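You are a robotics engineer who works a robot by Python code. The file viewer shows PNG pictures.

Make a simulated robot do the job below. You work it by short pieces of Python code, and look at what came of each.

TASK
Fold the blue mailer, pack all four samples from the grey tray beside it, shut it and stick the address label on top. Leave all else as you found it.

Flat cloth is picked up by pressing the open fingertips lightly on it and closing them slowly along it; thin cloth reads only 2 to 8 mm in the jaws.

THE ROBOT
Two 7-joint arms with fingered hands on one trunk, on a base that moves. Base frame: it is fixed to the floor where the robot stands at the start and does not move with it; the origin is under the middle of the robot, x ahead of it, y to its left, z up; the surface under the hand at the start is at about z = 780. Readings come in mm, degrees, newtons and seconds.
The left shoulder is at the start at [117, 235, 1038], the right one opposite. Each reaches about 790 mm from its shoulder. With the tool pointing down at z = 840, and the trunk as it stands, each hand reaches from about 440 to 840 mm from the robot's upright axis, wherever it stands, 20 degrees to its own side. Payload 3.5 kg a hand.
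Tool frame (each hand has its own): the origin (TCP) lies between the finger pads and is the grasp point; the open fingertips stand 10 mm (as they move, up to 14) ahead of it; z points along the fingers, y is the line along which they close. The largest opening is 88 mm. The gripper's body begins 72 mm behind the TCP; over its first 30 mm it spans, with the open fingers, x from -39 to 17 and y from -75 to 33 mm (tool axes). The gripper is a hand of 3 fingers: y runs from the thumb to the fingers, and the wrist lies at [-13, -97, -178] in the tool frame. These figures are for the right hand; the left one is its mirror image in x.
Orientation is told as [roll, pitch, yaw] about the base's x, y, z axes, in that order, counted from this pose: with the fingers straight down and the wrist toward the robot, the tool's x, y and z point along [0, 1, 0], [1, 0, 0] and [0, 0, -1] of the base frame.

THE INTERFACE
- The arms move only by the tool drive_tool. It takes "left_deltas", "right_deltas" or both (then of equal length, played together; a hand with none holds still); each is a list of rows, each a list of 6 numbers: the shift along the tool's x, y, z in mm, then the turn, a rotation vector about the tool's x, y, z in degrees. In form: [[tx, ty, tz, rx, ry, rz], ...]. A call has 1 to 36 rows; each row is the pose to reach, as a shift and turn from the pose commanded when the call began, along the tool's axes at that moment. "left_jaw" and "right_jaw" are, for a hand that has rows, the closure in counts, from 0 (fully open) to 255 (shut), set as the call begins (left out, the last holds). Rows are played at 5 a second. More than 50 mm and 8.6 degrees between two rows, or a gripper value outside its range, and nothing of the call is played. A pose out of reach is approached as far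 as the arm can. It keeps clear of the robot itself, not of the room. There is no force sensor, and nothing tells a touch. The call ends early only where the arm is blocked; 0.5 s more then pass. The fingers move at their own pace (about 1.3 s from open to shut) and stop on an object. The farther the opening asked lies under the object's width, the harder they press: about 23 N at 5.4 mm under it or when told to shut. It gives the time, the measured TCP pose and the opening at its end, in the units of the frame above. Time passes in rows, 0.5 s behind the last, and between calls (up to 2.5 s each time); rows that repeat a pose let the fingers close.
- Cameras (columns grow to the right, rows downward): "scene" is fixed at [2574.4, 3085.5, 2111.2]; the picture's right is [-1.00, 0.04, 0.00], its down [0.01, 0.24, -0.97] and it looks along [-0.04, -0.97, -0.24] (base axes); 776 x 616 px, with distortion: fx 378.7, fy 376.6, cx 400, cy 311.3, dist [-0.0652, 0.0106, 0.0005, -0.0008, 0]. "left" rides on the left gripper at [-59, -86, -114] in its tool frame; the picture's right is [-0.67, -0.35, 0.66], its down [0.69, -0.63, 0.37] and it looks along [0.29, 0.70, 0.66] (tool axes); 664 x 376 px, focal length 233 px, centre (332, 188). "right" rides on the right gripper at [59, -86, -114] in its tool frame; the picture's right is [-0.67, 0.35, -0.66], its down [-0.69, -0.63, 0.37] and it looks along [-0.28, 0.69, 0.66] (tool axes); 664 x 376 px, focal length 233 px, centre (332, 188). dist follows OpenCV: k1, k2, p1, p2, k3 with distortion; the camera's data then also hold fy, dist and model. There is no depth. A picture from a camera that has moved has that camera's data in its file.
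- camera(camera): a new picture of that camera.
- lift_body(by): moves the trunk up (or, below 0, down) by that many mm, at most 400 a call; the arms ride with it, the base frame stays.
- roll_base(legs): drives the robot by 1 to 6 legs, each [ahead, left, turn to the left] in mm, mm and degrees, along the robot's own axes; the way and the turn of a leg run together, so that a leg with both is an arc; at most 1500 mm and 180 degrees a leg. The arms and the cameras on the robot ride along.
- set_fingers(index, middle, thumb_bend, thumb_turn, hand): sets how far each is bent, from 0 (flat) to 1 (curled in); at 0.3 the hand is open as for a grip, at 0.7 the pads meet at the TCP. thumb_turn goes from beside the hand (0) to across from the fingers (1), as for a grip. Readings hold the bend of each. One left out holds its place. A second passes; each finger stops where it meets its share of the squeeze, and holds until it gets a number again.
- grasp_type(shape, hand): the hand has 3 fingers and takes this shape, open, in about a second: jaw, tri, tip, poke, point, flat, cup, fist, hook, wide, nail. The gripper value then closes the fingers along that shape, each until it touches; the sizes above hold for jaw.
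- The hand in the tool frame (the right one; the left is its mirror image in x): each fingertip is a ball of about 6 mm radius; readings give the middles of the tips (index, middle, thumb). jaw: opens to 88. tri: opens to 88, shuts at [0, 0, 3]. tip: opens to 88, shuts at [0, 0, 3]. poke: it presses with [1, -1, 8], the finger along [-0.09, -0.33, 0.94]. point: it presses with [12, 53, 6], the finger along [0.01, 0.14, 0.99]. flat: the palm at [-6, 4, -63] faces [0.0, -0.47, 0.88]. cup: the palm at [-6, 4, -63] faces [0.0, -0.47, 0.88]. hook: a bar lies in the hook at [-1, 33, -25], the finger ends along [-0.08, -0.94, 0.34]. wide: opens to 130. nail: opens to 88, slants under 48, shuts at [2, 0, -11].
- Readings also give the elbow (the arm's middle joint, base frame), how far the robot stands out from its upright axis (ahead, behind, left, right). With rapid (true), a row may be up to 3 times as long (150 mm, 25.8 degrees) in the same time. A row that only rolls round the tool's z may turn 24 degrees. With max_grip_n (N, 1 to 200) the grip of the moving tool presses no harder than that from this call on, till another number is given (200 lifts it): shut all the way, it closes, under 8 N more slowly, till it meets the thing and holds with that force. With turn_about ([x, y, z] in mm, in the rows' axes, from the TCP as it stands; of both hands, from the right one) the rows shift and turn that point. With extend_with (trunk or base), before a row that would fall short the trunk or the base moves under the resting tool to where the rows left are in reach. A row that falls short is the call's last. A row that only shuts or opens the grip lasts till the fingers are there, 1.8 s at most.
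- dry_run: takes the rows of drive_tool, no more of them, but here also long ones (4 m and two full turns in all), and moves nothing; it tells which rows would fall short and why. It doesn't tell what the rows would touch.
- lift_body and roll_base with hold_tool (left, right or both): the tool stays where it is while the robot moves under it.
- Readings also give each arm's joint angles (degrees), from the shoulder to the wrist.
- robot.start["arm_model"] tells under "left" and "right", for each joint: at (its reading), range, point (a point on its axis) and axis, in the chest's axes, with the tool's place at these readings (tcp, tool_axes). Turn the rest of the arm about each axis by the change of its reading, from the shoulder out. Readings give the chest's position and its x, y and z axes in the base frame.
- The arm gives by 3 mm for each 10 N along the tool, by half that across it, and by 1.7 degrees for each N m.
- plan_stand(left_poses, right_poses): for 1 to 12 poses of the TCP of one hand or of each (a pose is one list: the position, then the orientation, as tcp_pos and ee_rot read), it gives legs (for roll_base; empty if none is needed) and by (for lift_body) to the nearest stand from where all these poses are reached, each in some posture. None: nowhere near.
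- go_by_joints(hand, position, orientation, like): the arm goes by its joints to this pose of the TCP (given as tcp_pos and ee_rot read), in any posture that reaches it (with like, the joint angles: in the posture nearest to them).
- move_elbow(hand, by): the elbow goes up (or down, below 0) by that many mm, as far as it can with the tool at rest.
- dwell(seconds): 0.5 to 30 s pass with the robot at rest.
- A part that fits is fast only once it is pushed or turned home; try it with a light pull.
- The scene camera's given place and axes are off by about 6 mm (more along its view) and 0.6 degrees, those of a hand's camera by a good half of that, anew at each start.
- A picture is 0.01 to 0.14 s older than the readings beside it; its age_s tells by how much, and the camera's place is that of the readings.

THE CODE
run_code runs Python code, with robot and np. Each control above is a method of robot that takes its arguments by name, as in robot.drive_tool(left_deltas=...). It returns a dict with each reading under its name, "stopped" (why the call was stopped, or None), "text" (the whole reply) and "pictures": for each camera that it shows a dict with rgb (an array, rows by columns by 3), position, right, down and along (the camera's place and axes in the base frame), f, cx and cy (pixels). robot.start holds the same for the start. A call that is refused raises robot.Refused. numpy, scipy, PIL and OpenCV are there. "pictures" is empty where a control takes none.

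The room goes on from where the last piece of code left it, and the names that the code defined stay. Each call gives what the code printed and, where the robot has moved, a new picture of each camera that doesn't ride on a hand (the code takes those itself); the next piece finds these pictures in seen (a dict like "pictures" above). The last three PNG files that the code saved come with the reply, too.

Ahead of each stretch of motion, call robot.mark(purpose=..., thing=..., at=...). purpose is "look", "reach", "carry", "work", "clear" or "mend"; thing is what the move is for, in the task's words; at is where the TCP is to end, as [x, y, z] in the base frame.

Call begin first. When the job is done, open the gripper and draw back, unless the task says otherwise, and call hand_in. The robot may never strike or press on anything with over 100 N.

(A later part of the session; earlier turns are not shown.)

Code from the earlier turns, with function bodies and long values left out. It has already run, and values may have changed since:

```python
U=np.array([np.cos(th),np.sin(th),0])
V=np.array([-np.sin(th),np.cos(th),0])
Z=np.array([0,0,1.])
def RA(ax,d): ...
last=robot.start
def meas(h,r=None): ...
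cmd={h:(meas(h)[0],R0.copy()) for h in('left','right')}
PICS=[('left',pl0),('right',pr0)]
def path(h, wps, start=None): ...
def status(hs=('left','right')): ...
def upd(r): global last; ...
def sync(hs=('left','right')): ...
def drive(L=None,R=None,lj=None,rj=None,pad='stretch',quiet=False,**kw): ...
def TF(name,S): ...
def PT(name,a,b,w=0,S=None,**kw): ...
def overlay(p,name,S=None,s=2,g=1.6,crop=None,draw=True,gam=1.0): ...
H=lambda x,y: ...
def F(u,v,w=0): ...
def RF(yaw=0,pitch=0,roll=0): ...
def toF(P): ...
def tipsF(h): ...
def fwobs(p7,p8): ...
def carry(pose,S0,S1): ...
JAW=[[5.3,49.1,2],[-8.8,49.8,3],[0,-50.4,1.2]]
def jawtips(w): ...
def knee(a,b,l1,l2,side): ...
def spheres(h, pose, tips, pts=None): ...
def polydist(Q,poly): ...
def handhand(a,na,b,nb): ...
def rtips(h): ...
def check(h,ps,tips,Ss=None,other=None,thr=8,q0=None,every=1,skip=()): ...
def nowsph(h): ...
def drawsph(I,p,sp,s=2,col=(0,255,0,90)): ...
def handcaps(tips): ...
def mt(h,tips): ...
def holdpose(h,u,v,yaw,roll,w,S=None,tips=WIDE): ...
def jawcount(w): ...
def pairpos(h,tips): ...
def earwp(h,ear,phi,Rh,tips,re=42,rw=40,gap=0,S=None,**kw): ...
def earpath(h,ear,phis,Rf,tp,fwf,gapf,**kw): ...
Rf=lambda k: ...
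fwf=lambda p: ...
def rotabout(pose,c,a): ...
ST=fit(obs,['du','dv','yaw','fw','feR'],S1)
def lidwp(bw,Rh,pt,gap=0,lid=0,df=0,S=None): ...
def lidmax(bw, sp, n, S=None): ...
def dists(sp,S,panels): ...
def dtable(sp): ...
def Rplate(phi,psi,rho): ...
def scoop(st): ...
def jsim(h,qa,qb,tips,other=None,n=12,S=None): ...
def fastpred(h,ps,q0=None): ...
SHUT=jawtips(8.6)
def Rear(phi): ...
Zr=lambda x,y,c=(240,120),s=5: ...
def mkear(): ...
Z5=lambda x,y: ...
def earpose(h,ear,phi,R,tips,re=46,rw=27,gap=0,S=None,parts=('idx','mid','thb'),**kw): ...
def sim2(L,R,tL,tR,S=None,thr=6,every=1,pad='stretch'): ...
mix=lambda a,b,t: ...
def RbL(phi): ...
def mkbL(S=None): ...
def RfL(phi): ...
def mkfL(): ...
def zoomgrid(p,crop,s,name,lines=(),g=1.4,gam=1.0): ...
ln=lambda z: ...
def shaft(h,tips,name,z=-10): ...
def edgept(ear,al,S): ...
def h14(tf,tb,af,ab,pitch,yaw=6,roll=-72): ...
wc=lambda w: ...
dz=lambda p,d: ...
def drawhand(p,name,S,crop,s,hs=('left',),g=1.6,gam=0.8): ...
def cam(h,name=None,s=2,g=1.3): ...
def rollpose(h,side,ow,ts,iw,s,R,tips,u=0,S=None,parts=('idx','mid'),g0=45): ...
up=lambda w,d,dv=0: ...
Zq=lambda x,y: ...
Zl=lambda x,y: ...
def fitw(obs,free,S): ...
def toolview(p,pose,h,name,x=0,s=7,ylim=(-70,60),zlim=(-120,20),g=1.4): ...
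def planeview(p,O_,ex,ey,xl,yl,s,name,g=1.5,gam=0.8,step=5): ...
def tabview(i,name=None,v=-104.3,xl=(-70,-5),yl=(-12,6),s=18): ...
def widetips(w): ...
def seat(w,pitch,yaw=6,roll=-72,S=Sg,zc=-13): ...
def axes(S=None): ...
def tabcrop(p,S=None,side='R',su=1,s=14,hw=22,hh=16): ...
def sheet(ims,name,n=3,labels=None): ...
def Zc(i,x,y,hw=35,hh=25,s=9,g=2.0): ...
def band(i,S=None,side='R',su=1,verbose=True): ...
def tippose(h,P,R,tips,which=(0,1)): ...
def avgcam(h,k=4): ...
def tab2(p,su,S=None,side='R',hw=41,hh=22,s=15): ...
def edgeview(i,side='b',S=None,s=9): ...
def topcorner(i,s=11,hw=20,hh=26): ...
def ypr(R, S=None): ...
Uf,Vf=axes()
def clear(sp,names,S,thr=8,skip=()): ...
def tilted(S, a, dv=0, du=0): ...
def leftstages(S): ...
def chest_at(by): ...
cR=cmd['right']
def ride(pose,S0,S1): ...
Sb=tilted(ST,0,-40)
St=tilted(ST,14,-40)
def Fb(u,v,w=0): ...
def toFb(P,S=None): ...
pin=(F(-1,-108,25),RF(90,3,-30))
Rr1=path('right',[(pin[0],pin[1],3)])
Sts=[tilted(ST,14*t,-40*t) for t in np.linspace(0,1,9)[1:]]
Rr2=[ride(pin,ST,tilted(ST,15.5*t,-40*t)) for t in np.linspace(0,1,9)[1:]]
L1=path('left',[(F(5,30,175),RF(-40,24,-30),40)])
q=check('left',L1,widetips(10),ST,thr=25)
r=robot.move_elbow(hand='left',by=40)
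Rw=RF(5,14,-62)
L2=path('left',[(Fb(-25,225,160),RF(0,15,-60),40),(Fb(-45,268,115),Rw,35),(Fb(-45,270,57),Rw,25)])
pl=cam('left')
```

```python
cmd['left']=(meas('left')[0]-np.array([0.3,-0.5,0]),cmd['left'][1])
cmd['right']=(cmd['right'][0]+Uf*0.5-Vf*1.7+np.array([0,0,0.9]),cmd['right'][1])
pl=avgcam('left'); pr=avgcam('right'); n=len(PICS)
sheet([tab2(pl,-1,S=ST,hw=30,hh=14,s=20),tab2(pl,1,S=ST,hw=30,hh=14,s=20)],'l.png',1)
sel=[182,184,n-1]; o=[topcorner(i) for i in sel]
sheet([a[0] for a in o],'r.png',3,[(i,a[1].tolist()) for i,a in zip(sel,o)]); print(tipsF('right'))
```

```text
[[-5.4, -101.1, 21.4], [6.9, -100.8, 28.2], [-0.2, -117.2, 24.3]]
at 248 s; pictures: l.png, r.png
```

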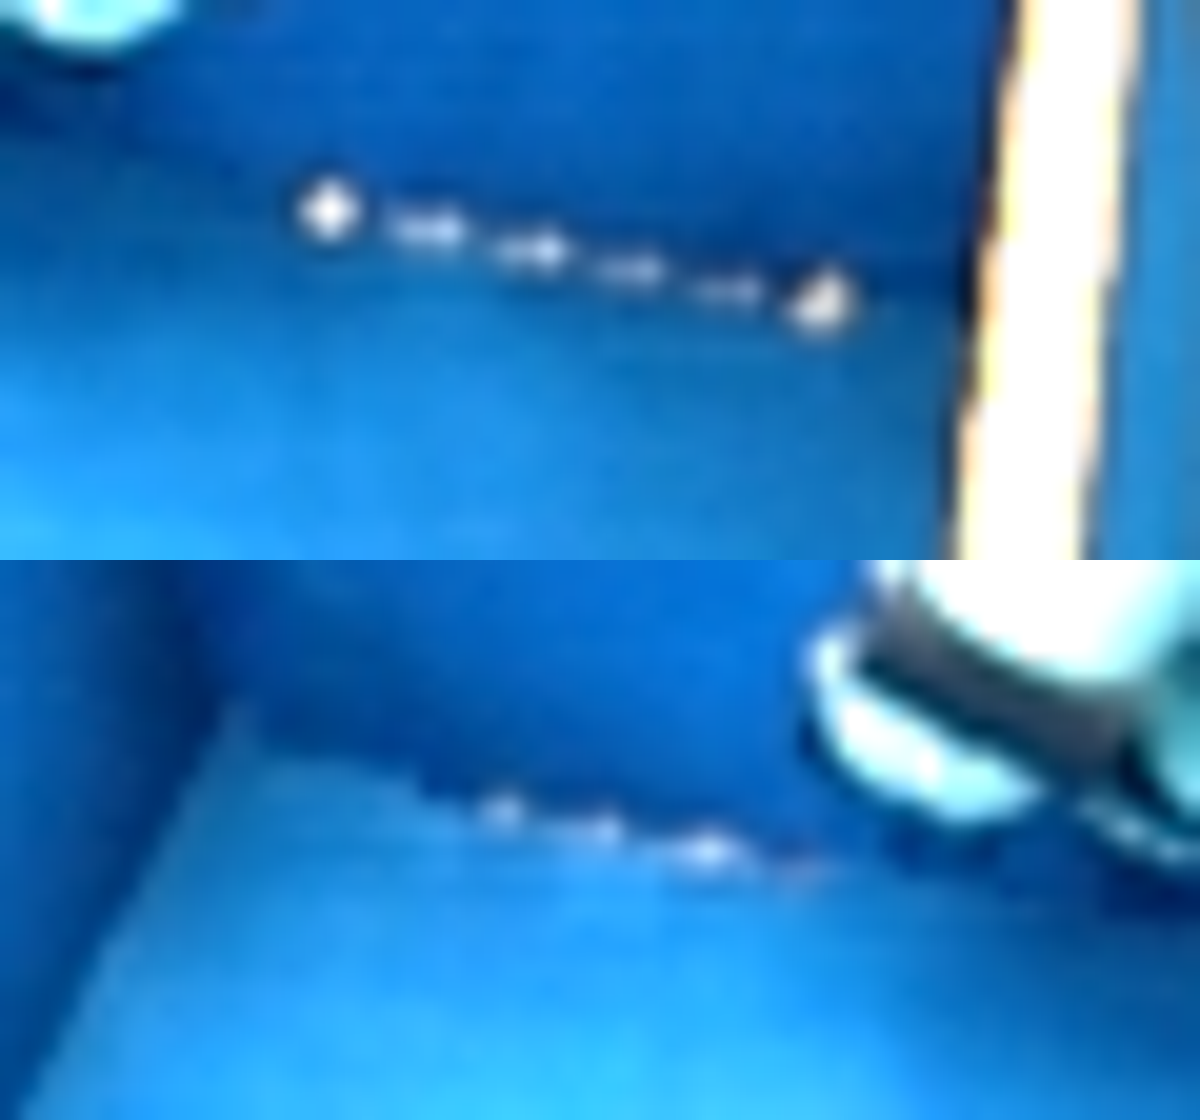

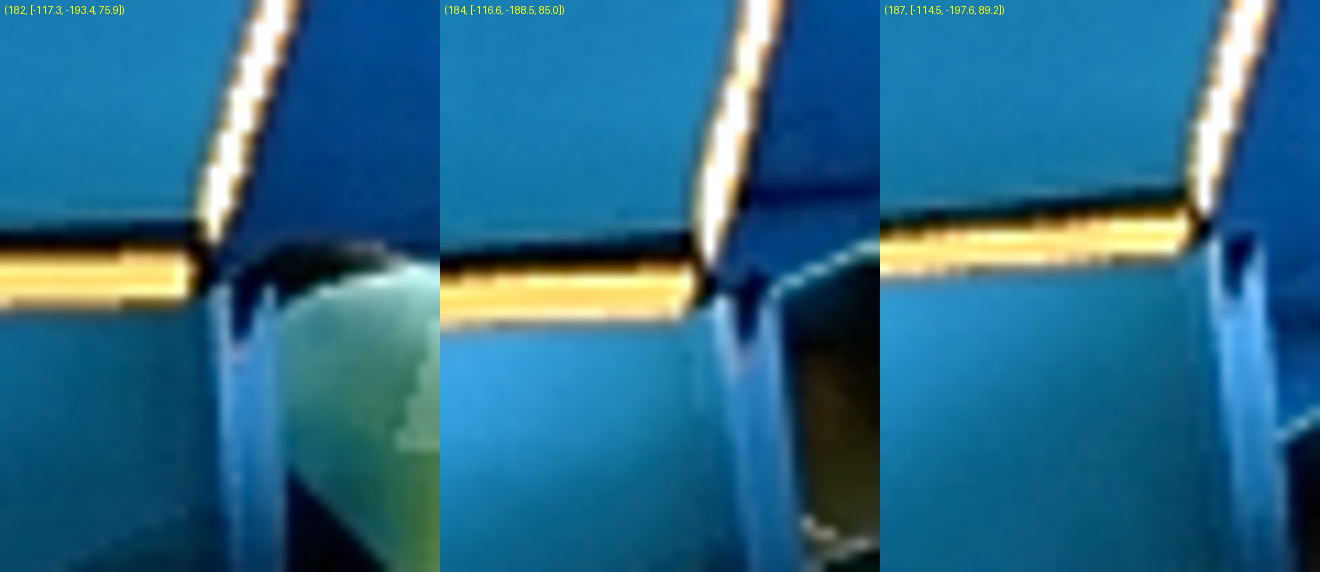

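```python
pin=cmd['right']
Rr2=[ride(pin,ST,tilted(ST,15*t,-40*t)) for t in np.linspace(0,1,8)[1:]]
L2=path('left',[(Fb(-25,225,160),RF(0,15,-60),36),(Fb(-45,270,118),Rw,35),(Fb(-45,272,100),Rw,25)])
robot.mark(purpose='work',thing='blue mailer: tip it so the left side flap lifts off the table',at=Rr2[-1][0].round().tolist())
drive(L=L2,R=Rr2,pad='hold')
pl=cam('left'); pr=cam('right'); overlay(pl,'l.png',S=St,s=2,g=1.6,gam=0.8); overlay(pr,'r.png',S=St,s=2,g=1.6,gam=0.8)
```

```text
{"left joints allow a turn about the tool's z of": [80.0, -130.0], "right joints allow a turn about the tool's z of": [100.0, -220.0]}
t 250.7
left B [-68.4 159.3 100.5] err(B) [-2.   4.1  0.5] aerr [0.1 0.3 0.2] w 5.7 tips [[-71.3, 157.6, 104.3], [-69.4, 166.0, 93.8], [-63.6, 163.8, 103.0]] q [48.0, 71.0, -23.0, 93.0, 137.0, -36.0, 15.0] elb [261.0, 496.0, 914.0]
right B [ -28.  -234.1   27.7] err(B) [0.4 0.4 2. ] aerr [-0.4 -0.3 -0.1] w 3.5 tips [[-31.5, -224.8, 24.6], [-18.1, -225.3, 32.0], [-27.6, -240.2, 24.3]] q [47.0, 39.0, -5.0, 105.0, 92.0, -76.0, -34.0] elb [288.0, -396.0, 800.0]
at 251 s; pictures: scene, l.png, r.png
```

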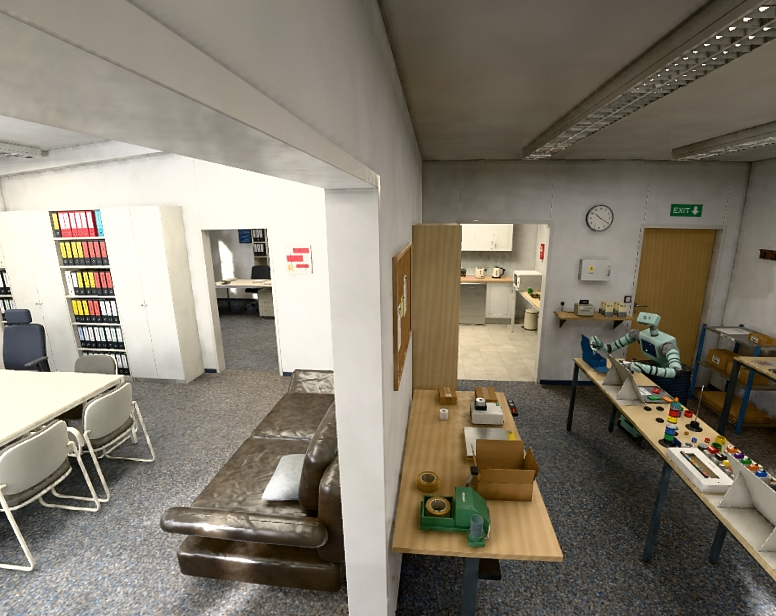

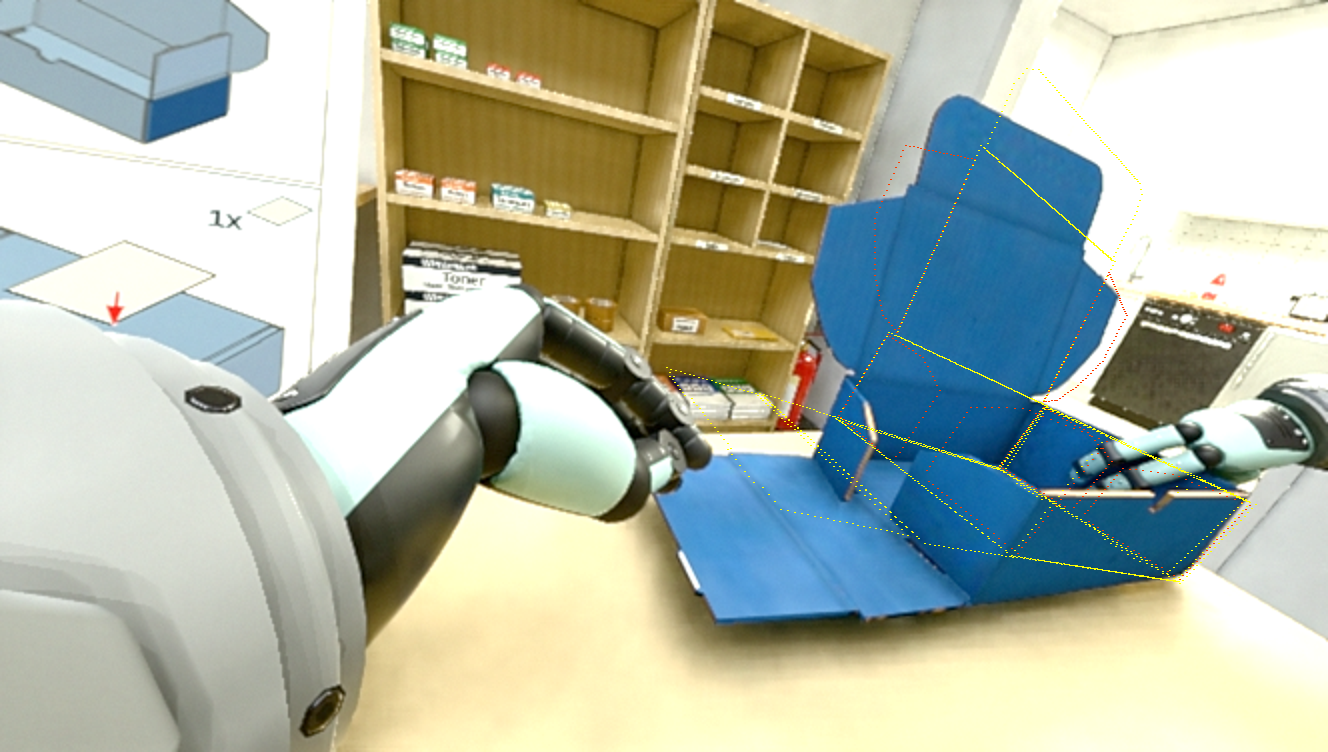

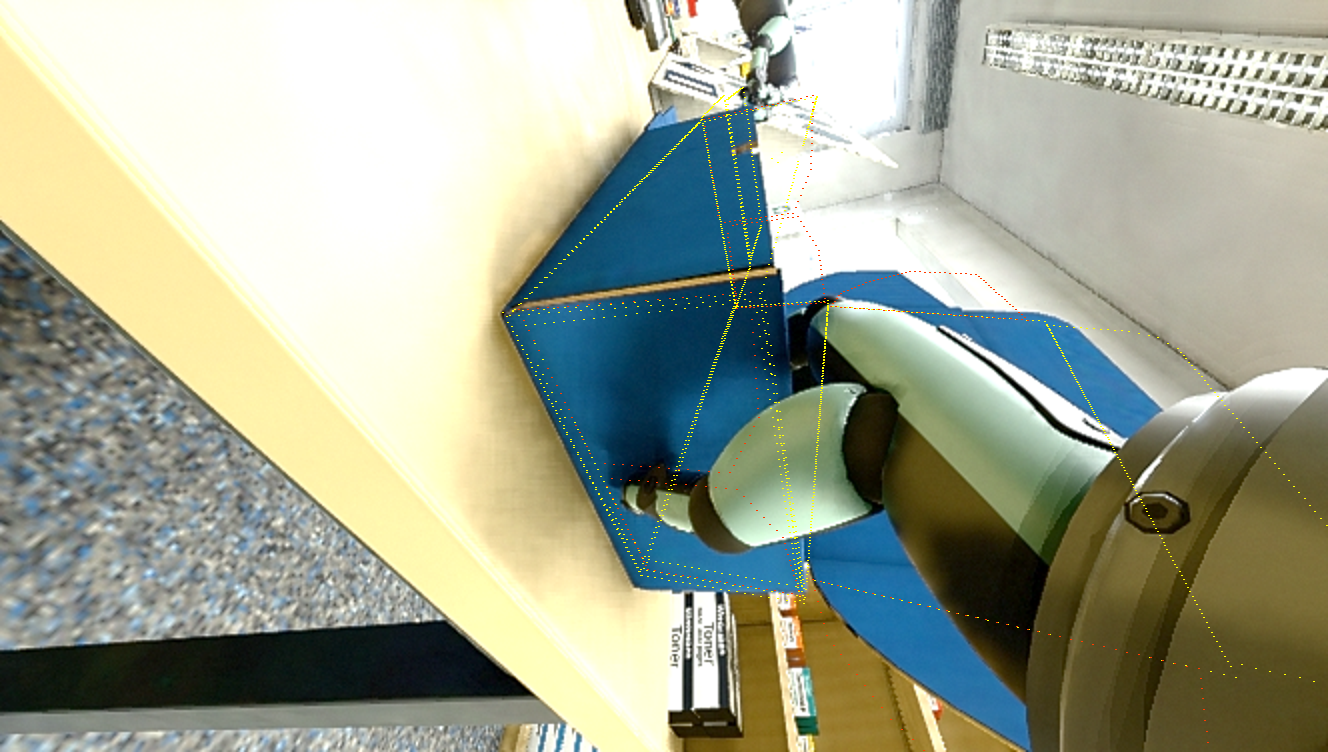

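```python
sync(['left'])
obs=[(pl,H(716,622),'iwL',(-60,253,0)),(pl,H(866,616),'owL',(-67,180,0)),(pl,H(1040,494),'fw',(-134,109,-1)),(pl,H(1247,495),'fw',(-134,-109,-1)),(pl,H(1172,578),'floor',(-67,-112,-2)),(pl,H(829,206),'dfL',(236,160,0)),(pl,H(848,498),'beL',(70,169,-1)),(pl,H(914,450),'feL',(-117,171,-1)),(pl,H(1153,510),'fw',(-123,0,-1)),
(pr,H(502,315),'floor',(-67,-112,-2)),(pr,H(776,270),'owR',(-67,-179,-1)),(pr,H(750,104),'fw',(-134,109,-1)),(pr,H(636,587),'floor',(67,-112,-2)),(pr,H(806,592),'owR',(67,-179,-2))]
S4=fitw(obs,['du','dv','dw','yaw','rx','ry','owL','lid','beL','feL'],dict(St,rx=3,dw=6,beL=65))
print(toFb(PT('floor',-66,-112,-2,S=S4)),toFb(PT('floor',66,-112,-2,S=S4)),toFb(PT('iwL',0,256,0,S=S4)))
p,R=meas('right'); print(toFb(p,S4),[toFb(p+R@t,S4) for t in rtips('right')])
sp,nm=nowsph('right'); print(clear(sp,nm,S4,15))
```

```text
{'du': -24.6, 'dv': -120.7, 'dw': 11.1, 'yaw': -1.7, 'rx': 4.4, 'ry': 0.6, 'owL': -0.2, 'lid': -12.5, 'beL': 71.5, 'feL': 86.5} res [-0.6 -0.7  0.2  1.2  1.1 -0.   0.7  1.7  5.8  1.7 -0.1 -0.5 -0.5  2.1
 -0.   0.3 -1.4  1.4  1.5  0.8 -2.   2.2  3.4  4.   2.1 -0.7  0.4 -1.9]
[ -66.1 -113.9    1.2] [ 6.590e+01 -1.155e+02 -1.000e-01] [  4.7 252.1  30.2]
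[  -0.3 -111.8   25.2] [array([  -4.1, -103. ,   21.4]), array([   9.2, -102.5,   28.9]), array([   0.2, -118.2,   22.3])]
{'idx-floor': 14.9, 'palm-fw': 12.8, 'thb-feR': 2.7, 'idx-feR': -1.5, 'mid-feR': 6.2, 'palm-feR': 5.2, 'thb-beR': 2.5, 'idx-beR': 2.6, 'mid-beR': -1.0, 'thb-owR': -0.8, 'idx-owR': 1.0, 'mid-owR': 1.5, 'palm-owR': 2.0, 'thb-tsR': 14.7, 'idx-tsR': -1.8, 'mid-tsR': 1.3, 'palm-tsR': 0.0, 'thb-iwR': 5.2, 'idx-iwR': -5.0, 'mid-iwR': -4.5, 'palm-iwR': 0.0}
at 251 s; pictures: none, as the robot has not moved
```

```python
e0=PT('floor',0,-112.5,-2,S=S4); ax=TF('floor',S4)[0][:,0]; p0,Rr0=cmd['right']
Rr=[(e0+RA(ax,11*t)@(p0-e0)+np.array([0,0,-2.5*t]),RA(ax,11*t)@Rr0) for t in np.linspace(0,1,5)[1:]]
L=path('left',[(Fb(-45,272,56),Rw,12)])
check('right',Rr,SHUT,St,thr=-3,every=3)
drive(L=L,R=Rr)
pl=cam('left'); pr=cam('right'); St=tilted(dict(S4,rx=0,ry=0,dw=0,dv=S4['dv']+1),14); overlay(pl,'l.png',S=St,s=2,g=1.6,gam=0.8); overlay(pr,'r.png',S=St,s=2,g=1.6,gam=0.8)
```

```text
0 [46, 38, -4, 103, 94, -75, -37]  ez 789 {'mid-iwR': -3.5} 
3 [42, 35, 0, 102, 98, -70, -44]  ez 772 {'mid-beR': -4.7, 'idx-tsR': -5.3, 'idx-iwR': -6.4, 'mid-iwR': -6.8} 
{"left joints allow a turn about the tool's z of": [80.0, -130.0], "right joints allow a turn about the tool's z of": [90.0, -220.0]}
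t 252.5
left B [-65.6 152.2  54.4] err(B) [ 0.8 -3.  -1.6] aerr [ 0.1 -0.3  0.2] w 5.7 tips [[-68.5, 150.6, 58.2], [-66.5, 158.9, 47.7], [-60.8, 156.7, 56.9]] q [45.0, 64.0, -22.0, 90.0, 136.0, -37.0, 9.0] elb [260.0, 483.0, 880.0]
right B [ -28.5 -239.    23. ] err(B) [-0.   0.3  0.6] aerr [-0.2 -0.4  0.1] w 3.9 tips [[-30.0, -230.3, 23.2], [-19.4, -234.5, 28.9], [-29.0, -244.0, 16.9]] q [41.0, 35.0, 1.0, 103.0, 98.0, -71.0, -44.0] elb [266.0, -383.0, 773.0]
at 253 s; pictures: scene, l.png, r.png
```

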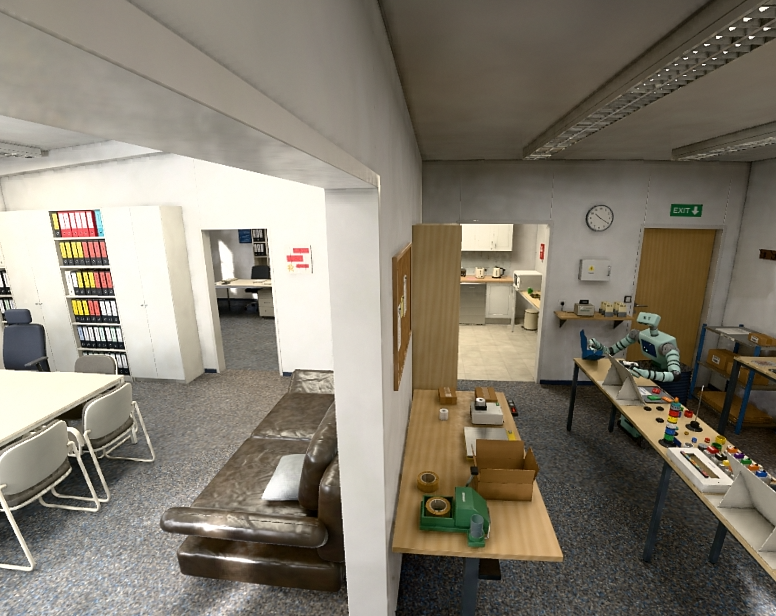

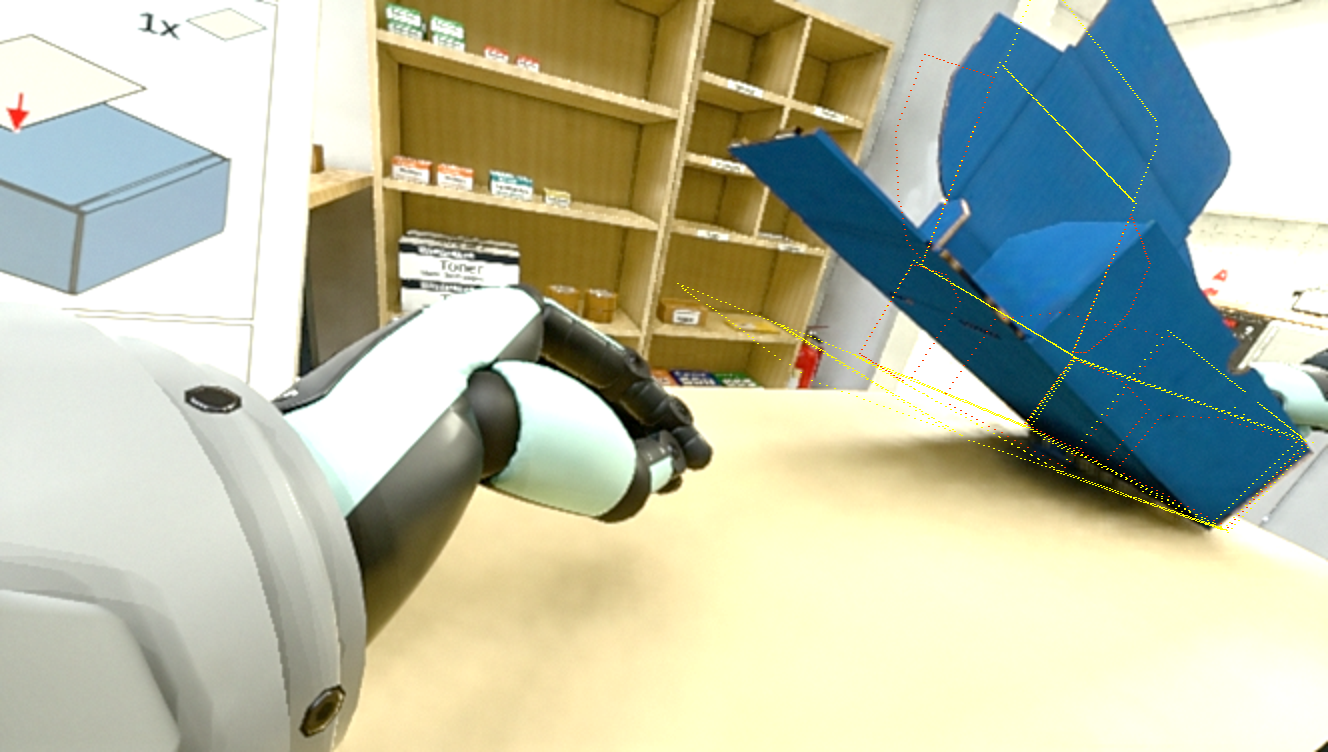

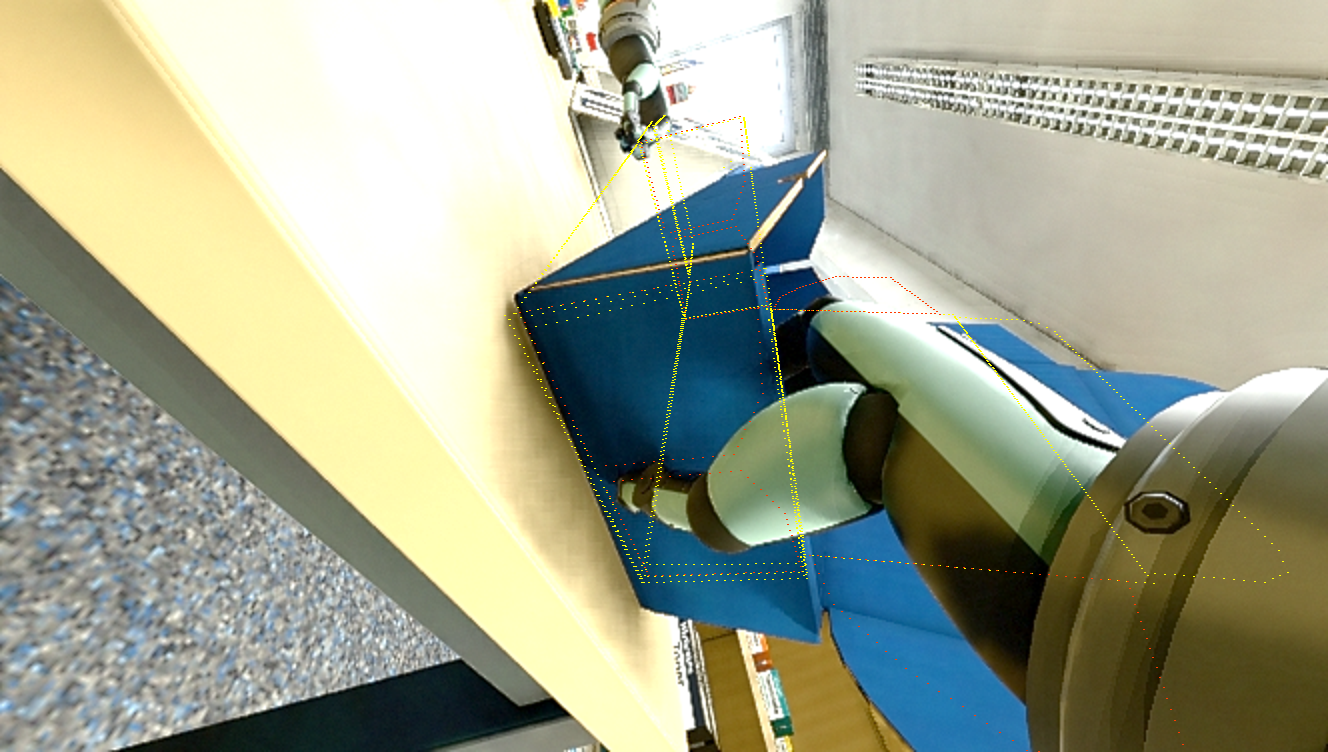

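```python
obs=[(pl,H(822,130),'iwL',(-60,253,-1)),(pl,H(729,149),'iwL',(60,253,-1)),(pl,H(1144,222),'fw',(-134,109,-1)),(pl,H(1310,452),'fw',(-134,-109,-1)),(pl,H(1210,528),'floor',(-67,-112,-2)),(pl,H(1000,12),'dfL',(236,160,0)),(pl,H(930,253),'beL',(70,169,-1)),(pl,H(1027,338),'floor',(-66,111,-1)),
(pr,H(514,297),'floor',(-67,-112,-2)),(pr,H(750,249),'owR',(-67,-179,-1)),(pr,H(826,151),'fw',(-134,109,-1)),(pr,H(640,606),'floor',(67,-112,-2)),(pr,H(820,641),'owR',(67,-179,-2))]
S5=fitw(obs,['du','dv','dw','yaw','rx','ry','owL','lid','beL'],dict(St,rx=28,dw=50))
print(toFb(PT('floor',-66,-112,-2,S=S5)),toFb(PT('floor',66,-112,-2,S=S5)),toFb(PT('iwL',0,256,0,S=S5)),toFb(PT('iwL',0,236,0,S=S5)))
p,R=meas('right'); print(toFb(p,S5),[toFb(p+R@t,S5) for t in rtips('right')])
overlay(pl,'l.png',S=S5,s=2,g=1.6,gam=0.8); overlay(pr,'r.png',S=S5,s=2,g=1.6,gam=0.8)
```

```text
{'du': -5.6, 'dv': -132.8, 'dw': 52.5, 'yaw': -12.9, 'rx': 26.8, 'ry': -0.1, 'owL': -0.9, 'lid': -12.0, 'beL': 70.6} res [-3.7 -0.8  1.7 -2.   6.6 -3.3  2.5 -1.1  2.   1.9  0.1  0.2 -8.3 10.2
  1.  -1.4  1.3  0.1 -3.1  2.5  1.1  4.   2.7  0.9  0.1 -0.4]
[-64.4 -98.2   0.2] [  64.7 -125.6    0.3] [ 68.  209.7 165.7] [ 64.3 192.1 157. ]
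[   1.3 -110.3   22.6] [array([  -2.1, -102.9,   19.2]), array([   9.2, -101.9,   25. ]), array([   1.9, -117.5,   19.4])]
at 253 s; pictures: l.png, r.png
```

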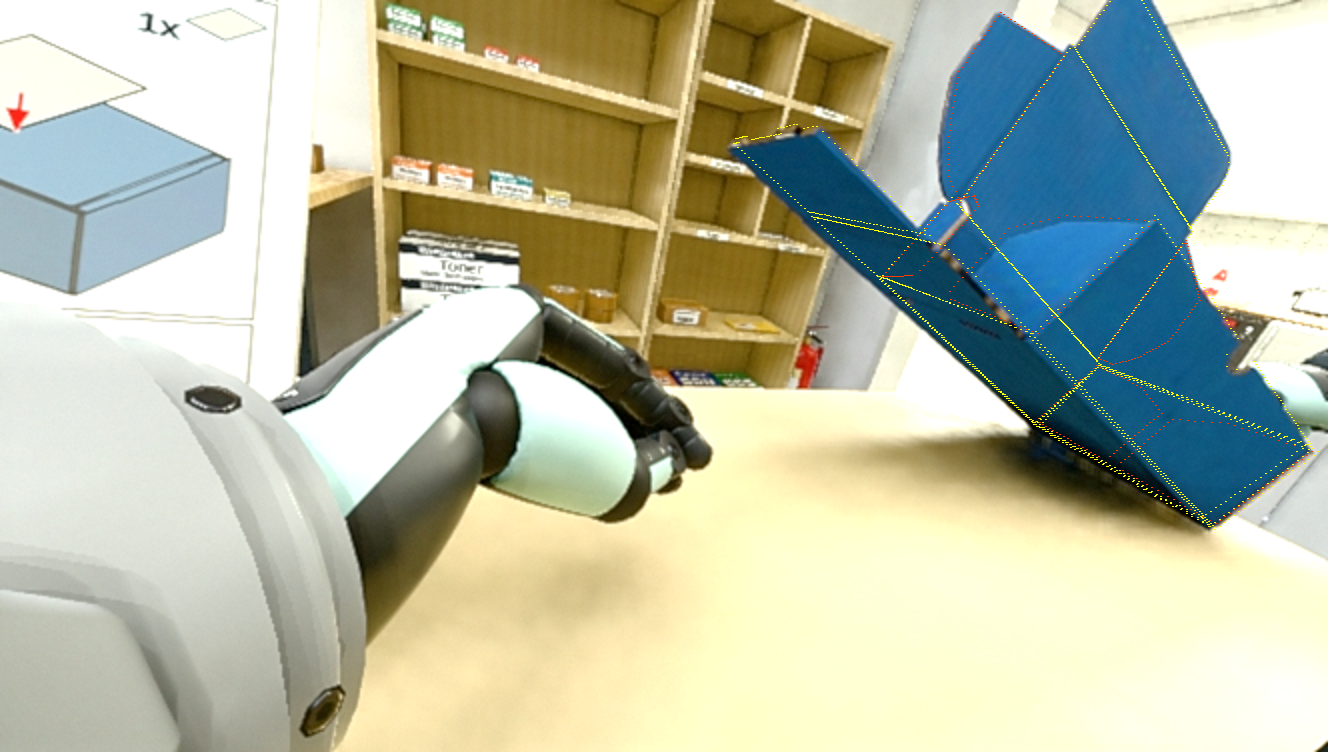

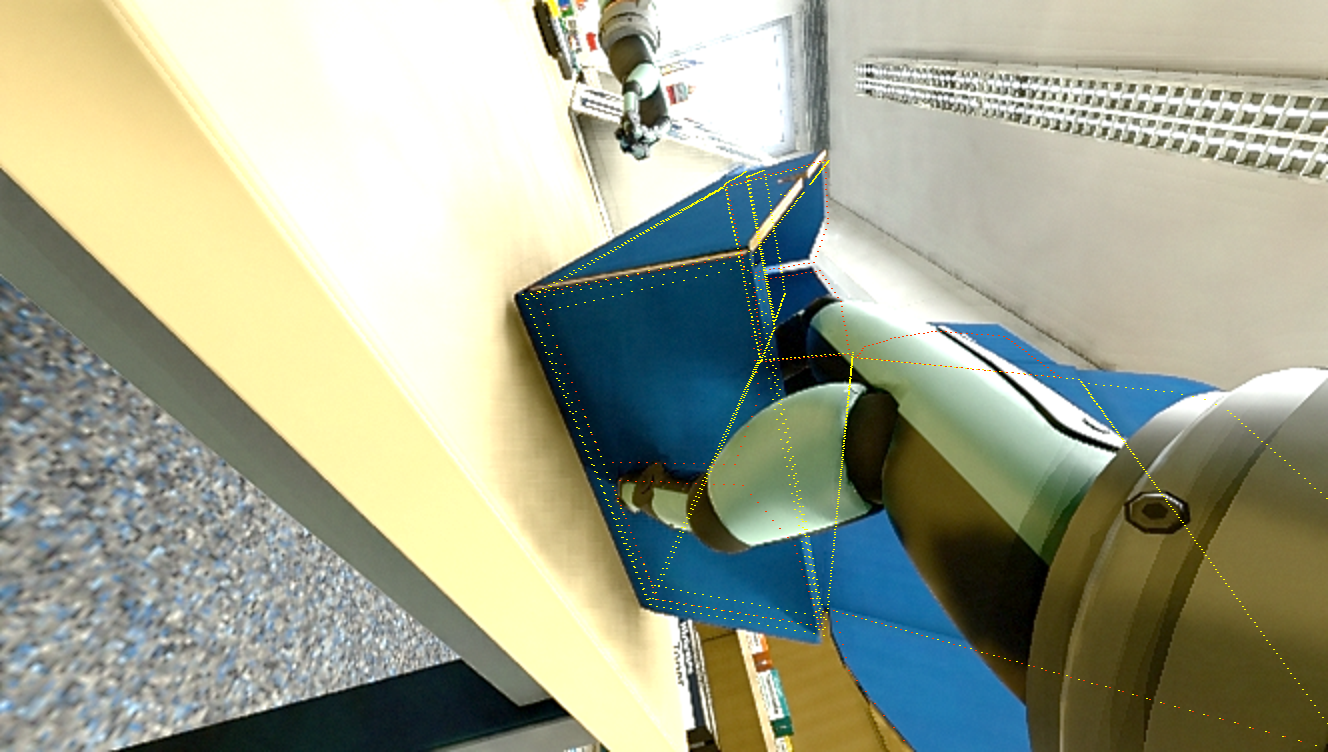

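```python
e0=PT('floor',0,-112.5,-2,S=S5); ax=TF('floor',S5)[0][:,0]; p0,Rr0=cmd['right']
def rotp(t,a,b):
    M=RA(Z,b*t)@RA(ax,a*t); return (e0+M@(p0-e0),M@Rr0)
Rr=[rotp(t,-6,10) for t in np.linspace(0,1,7)[1:]]
L=path('left',[(Fb(-5,226,50),RF(0,14,-62),12)])
check('left',L,widetips(10),tilted(Sb,20),thr=20,every=2)
robot.mark(purpose='reach',thing='blue mailer: left fingers under the left side flap',at=L[-1][0].round().tolist())
drive(L=L,R=Rr)
pl=cam('left'); pr=cam('right'); S6=tilted(Sb,20); overlay(pl,'l.png',S=S6,s=2,g=1.6,gam=0.8); overlay(pr,'r.png',S=S6,s=2,g=1.6,gam=0.8)
```

```text
0 [47, 63, -23, 87, 136, -39, 9]  ez 875 {'fore-TRAY': 19.8} 
2 [51, 60, -25, 84, 136, -41, 9]  ez 872 {'fore-TRAY': 17.4} 
4 [55, 57, -27, 81, 136, -42, 9]  ez 869 {'fore-TRAY': 17.4} 
5 [56, 55, -28, 79, 136, -43, 8]  ez 868 {'fore-TRAY': 17.8} 
{"left joints allow a turn about the tool's z of": [60.0, -130.0], "right joints allow a turn about the tool's z of": [120.0, -200.0]}
t 254.3
left B [-27.6 105.5  51.5] err(B) [-0.5 -3.1  1.5] aerr [-0.3 -0.5  0.1] w 5.7 tips [[-30.7, 104.1, 55.3], [-27.9, 112.2, 44.8], [-22.5, 109.5, 54.0]] q [55.0, 56.0, -27.0, 81.0, 134.0, -42.0, 9.0] elb [309.0, 443.0, 867.0]
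right B [ -26.2 -237.    23.7] err(B) [ 0.6 -0.2  0.5] aerr [ 0.1 -0.3 -0.1] w 3.7 tips [[-30.6, -227.1, 22.4], [-18.6, -229.0, 27.8], [-25.2, -243.8, 17.9]] q [48.0, 39.0, -3.0, 96.0, 109.0, -80.0, -48.0] elb [296.0, -391.0, 800.0]
at 254 s; pictures: scene, l.png, r.png
```

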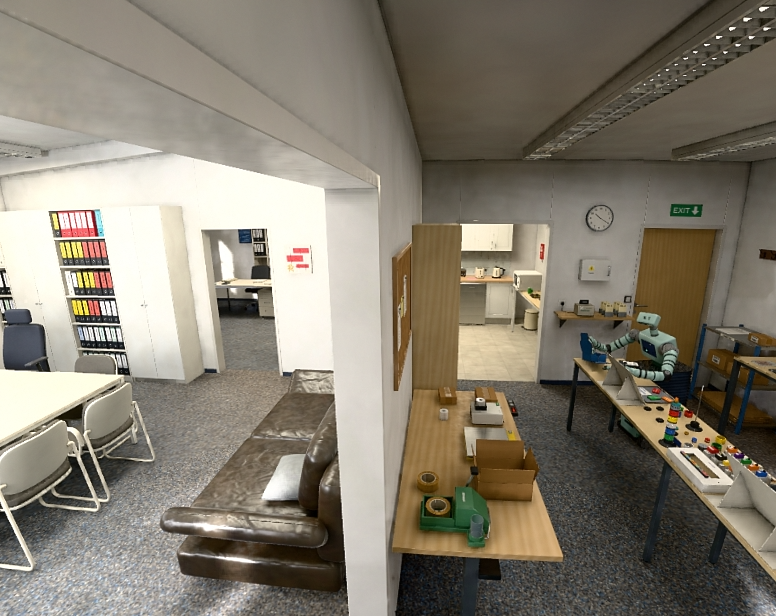

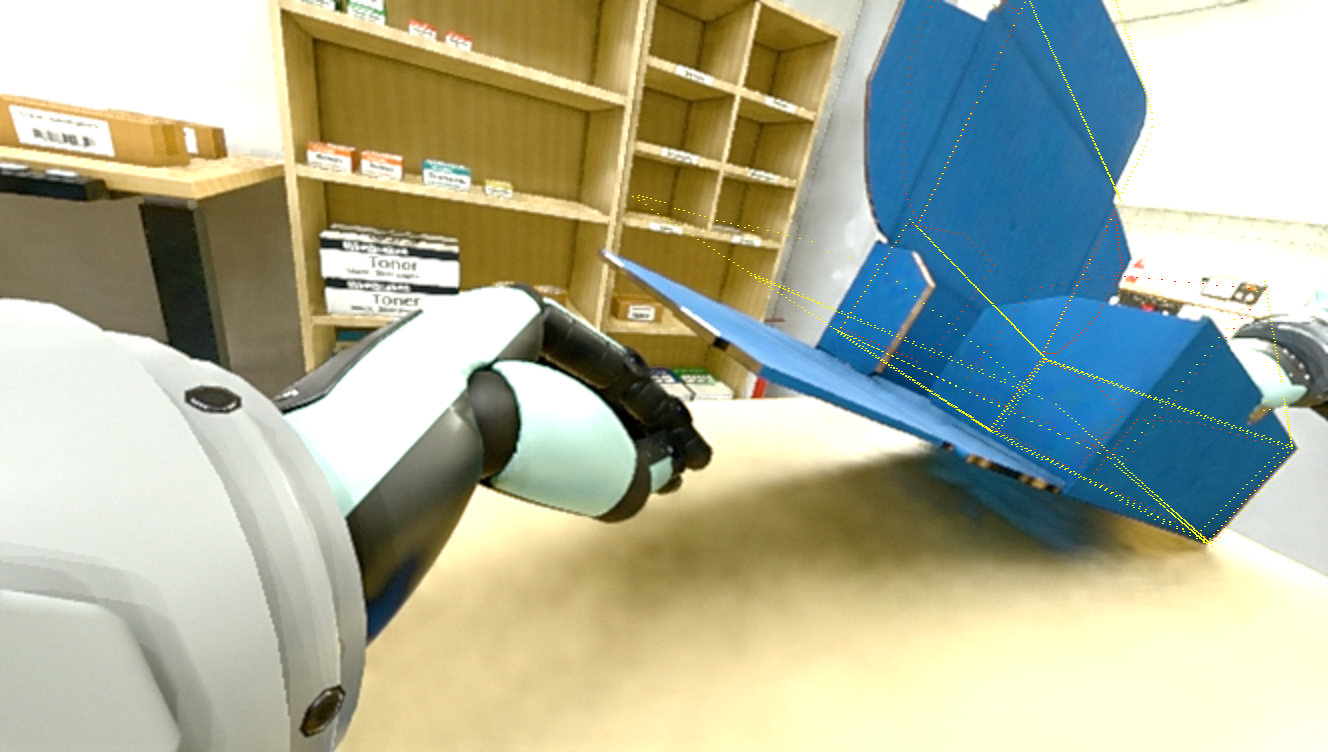

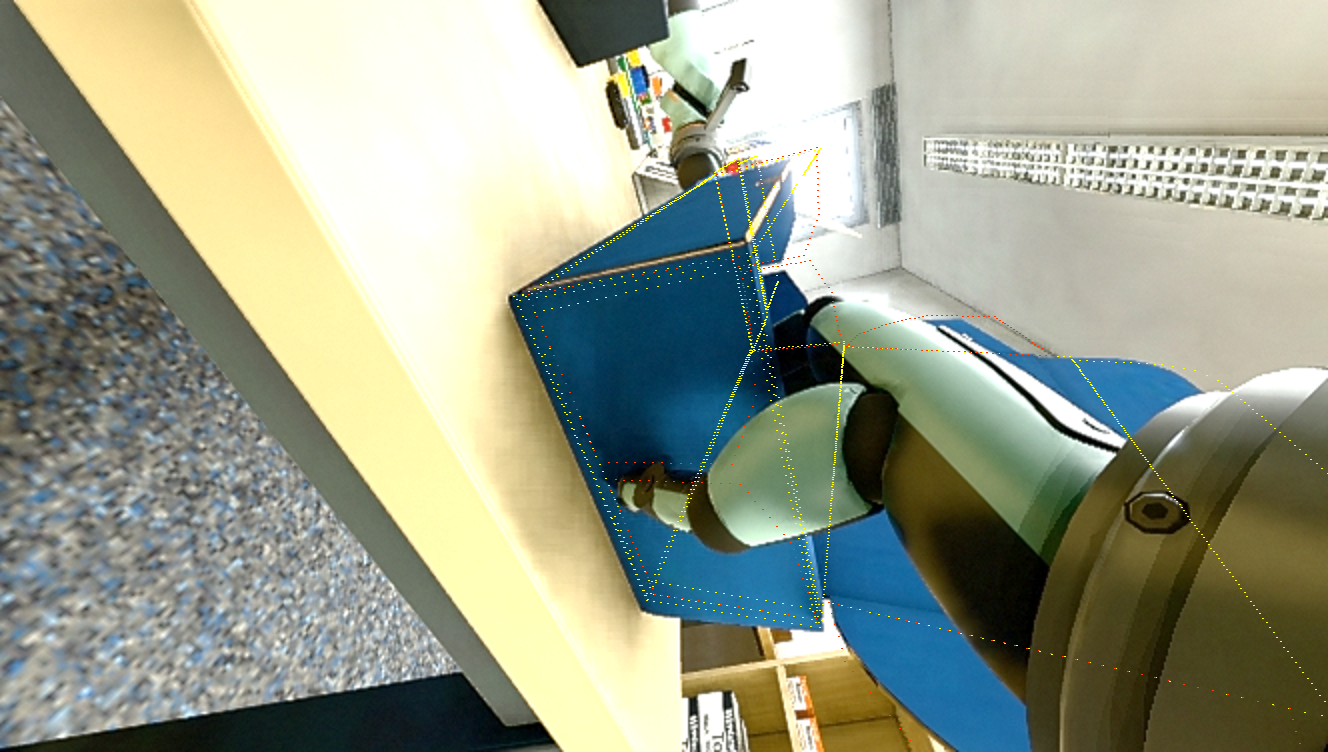

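```python
cmd['left']=(cmd['left'][0]-V*2.7,cmd['left'][1])
obs=[(pl,H(757,368),'iwL',(-60,253,0)),(pl,H(600,251),'iwL',(48,256,0)),(pl,H(1210,318),'fw',(-134,109,-2)),(pl,H(1295,447),'fw',(-134,-109,-1)),(pl,H(1210,543),'floor',(-67,-112,-2)),(pl,H(878,372),'beL',(70,169,-1)),(pl,H(816,347),'floor',(67,110,0)),(pl,H(1060,491),'floor',(-66,111,-1)),
(pr,H(509,297),'floor',(-67,-112,-2)),(pr,H(748,242),'owR',(-67,-179,-1)),(pr,H(793,161),'fw',(-134,109,-1)),(pr,H(641,609),'floor',(67,-112,-2)),(pr,H(823,630),'owR',(67,-179,-2))]
S6=fitw(obs,['du','dv','dw','yaw','rx','ry','owL','beL'],dict(S5,rx=17,dw=32,yaw=-2))
print(toFb(PT('floor',-66,-112,-2,S=S6)),toFb(PT('floor',66,-112,-2,S=S6)),toFb(PT('iwL',0,256,0,S=S6)),toFb(PT('iwL',0,236,0,S=S6)))
p,R=meas('left'); print([toFb(p+R@np.array(t)) for t in last['left_fingertips']])
sp,nm=nowsph('left'); print(clear(sp,nm,S6,40))
```

```text
{'du': -22.5, 'dv': -123.5, 'dw': 31.9, 'yaw': -2.9, 'rx': 16.0, 'ry': -0.4, 'owL': -0.3, 'beL': 71.4} res [ 0.5 -0.2  1.7  1.6 -1.1 -1.2  0.7  0.4 -0.1  2.2 -0.9  1.8  0.7  0.1
  0.8 -0.7  0.9 -0.  -1.6  0.9  1.4  0.9  2.4  0.3  0.2 -2.1]
[ -66.  -110.7   -1.3] [  66.  -115.3   -0.4] [ 11.6 240.2 101.8] [ 11.  220.9  96.3]
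[array([ -8.5, 221.5,  55.3]), array([ -5.8, 229.6,  44.8]), array([ -0.3, 227.1,  54. ])]
{'thb-iwL': 21.6, 'idx-iwL': 15.0, 'mid-iwL': 32.1, 'palm-iwL': 25.2, 'elbow-TABLE': 37.4, 'flange-CARD': 27.5, 'wrist-CARD': 35.2, 'fore-TRAY': 17.9}
at 254 s; pictures: none, as the robot has not moved
```

```python
e0=PT('floor',0,-112.5,-2,S=S6)
Sb=dict(S6,rx=0,ry=0,dw=0,owL=0); d=e0-PT('floor',0,-112.5,-2,S=Sb); Sb['du']+=d@U; Sb['dv']+=d@V
ST.update(Sb); Uf,Vf=axes(); print({k:round(ST[k],1) for k in('du','dv','yaw')})
tpL=rtips('left').tolist()
P1,S_1,g=rollpose('left','L',30,8,6,46,RF(-4,16,-59),tpL,S=Sb); print(toF(P1[0]),toF(cmd['left'][0]))
# tilt at which flap rests on the finger
sp,nm=spheres('left',P1,tpL)
for a in (16,15,14,13,12,11): print(a,dists(sp,tilted(Sb,a),['iwL'])['iwL'].min().round(1),end='; ')
Sr=tilted(Sb,14.5)
Hd=holdpose('right',-3,-6,86,0,-8,S=Sb,tips=JAW); print('\n',toF(Hd[0]),ypr(Hd[1]),ypr(cmd['right'][1]),toF(cmd['right'][0]))
p0,Rr0=cmd['right']; wdir=TF('floor',Sr)[0][:,2]
Rr=path('right',[(p0+wdir*22+Vf*3,None,11),(p0+wdir*68+Vf*6,RF(92,16,-22),23),(F(-3,-55,110),RF(88,6,-8),40),(Hd[0]+[0,0,80],Hd[1],40),(Hd[0]+[0,0,55],Hd[1],25)])
check('right',Rr,lambda i: jawtips(40) if i<6 else JAW,Sr,thr=12)
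```

```text
{'du': np.float64(-22.0), 'dv': np.float64(-118.6), 'yaw': np.float64(-2.9)}
[  1.5 217.1  58.6] [-16.7 223.9  50. ]
16 2.4; 15 -3.7; 14 -8.7; 13 -7.3; 12 -7.4; 11 -9.2; 
 [-3.  -6.   0.1] [86.  1.  0.] [101.3  23.1 -28.8] [   1.4 -118.3   23.2]
0 [49, 39, -3, 95, 110, -81, -47]  ez 804 {'idx-tsR': 7.6, 'palm-tsR': 11.2, 'idx-iwR': 7.6, 'palm-iwR': 11.2} 
1 [50, 40, -3, 96, 111, -81, -45]  ez 809 {} 
2 [54, 45, -6, 98, 109, -82, -34]  ez 832 {} 
3 [58, 49, -9, 99, 108, -85, -24]  ez 859 {} 
4 [65, 49, -15, 96, 109, -88, -16]  ez 880 {} 
5 [72, 47, -21, 92, 110, -92, -9]  ez 901 {} 
6 [79, 45, -26, 86, 112, -96, -4]  ez 923 {} 
7 [83, 41, -30, 81, 112, -97, -1]  ez 927 {} 
8 [86, 36, -33, 74, 112, -98, 0]  ez 931 {} 
9 [83, 35, -33, 74, 110, -96, -2]  ez 916 {'idx-floor': 6.6, 'mid-floor': 5.7}
at 254 s; pictures: none, as the robot has not moved
```

```python
L=path('left',[(P1[0]+[0,0,-1],P1[1],7)])
drive(L=L,quiet=True)
robot.mark(purpose='reach',thing='blue mailer: hold its floor down',at=Hd[0].round().tolist())
Ra=[cmd['right']]+Rr[:4]
drive(R=Ra,rj=jawcount(40),quiet=True)
drive(R=Rr[4:-1],rj=0)
status(['left'])
pl=cam('left'); pr=cam('right'); S6=tilted(Sb,15); overlay(pl,'l.png',S=S6,s=2,g=1.6,gam=0.8); overlay(pr,'r.png',S=S6,s=2,g=1.6,gam=0.8)
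```

```text
{"left joints allow a turn about the tool's z of": [50.0, -130.0]}
{"right joints allow a turn about the tool's z of": [170.0, -220.0]}
{"right joints allow a turn about the tool's z of": [160.0, -50.0]}
t 259.6
right B [ -24.  -122.8   81.7] err(B) [1.3 1.6 1.6] aerr [-0.3 -0.   0.4] w 81.4 tips [[-22.9, -74.0, 79.5], [-7.7, -75.7, 78.3], [-29.1, -172.9, 79.8]] q [86.0, 37.0, -34.0, 75.0, 112.0, -98.0, 1.0] elb [415.0, -314.0, 933.0]
left B [-9.2 98.3 57.4] err(B) [ 0.2  0.1 -0.2] aerr [-0.1 -0.1  0.1] w 5.7 tips [[-12.5, 97.0, 61.0], [-8.6, 105.3, 51.0], [-3.7, 101.7, 60.3]] q [62.0, 52.0, -28.0, 72.0, 137.0, -52.0, 6.0] elb [333.0, 421.0, 873.0]
at 260 s; pictures: scene, l.png, r.png
```

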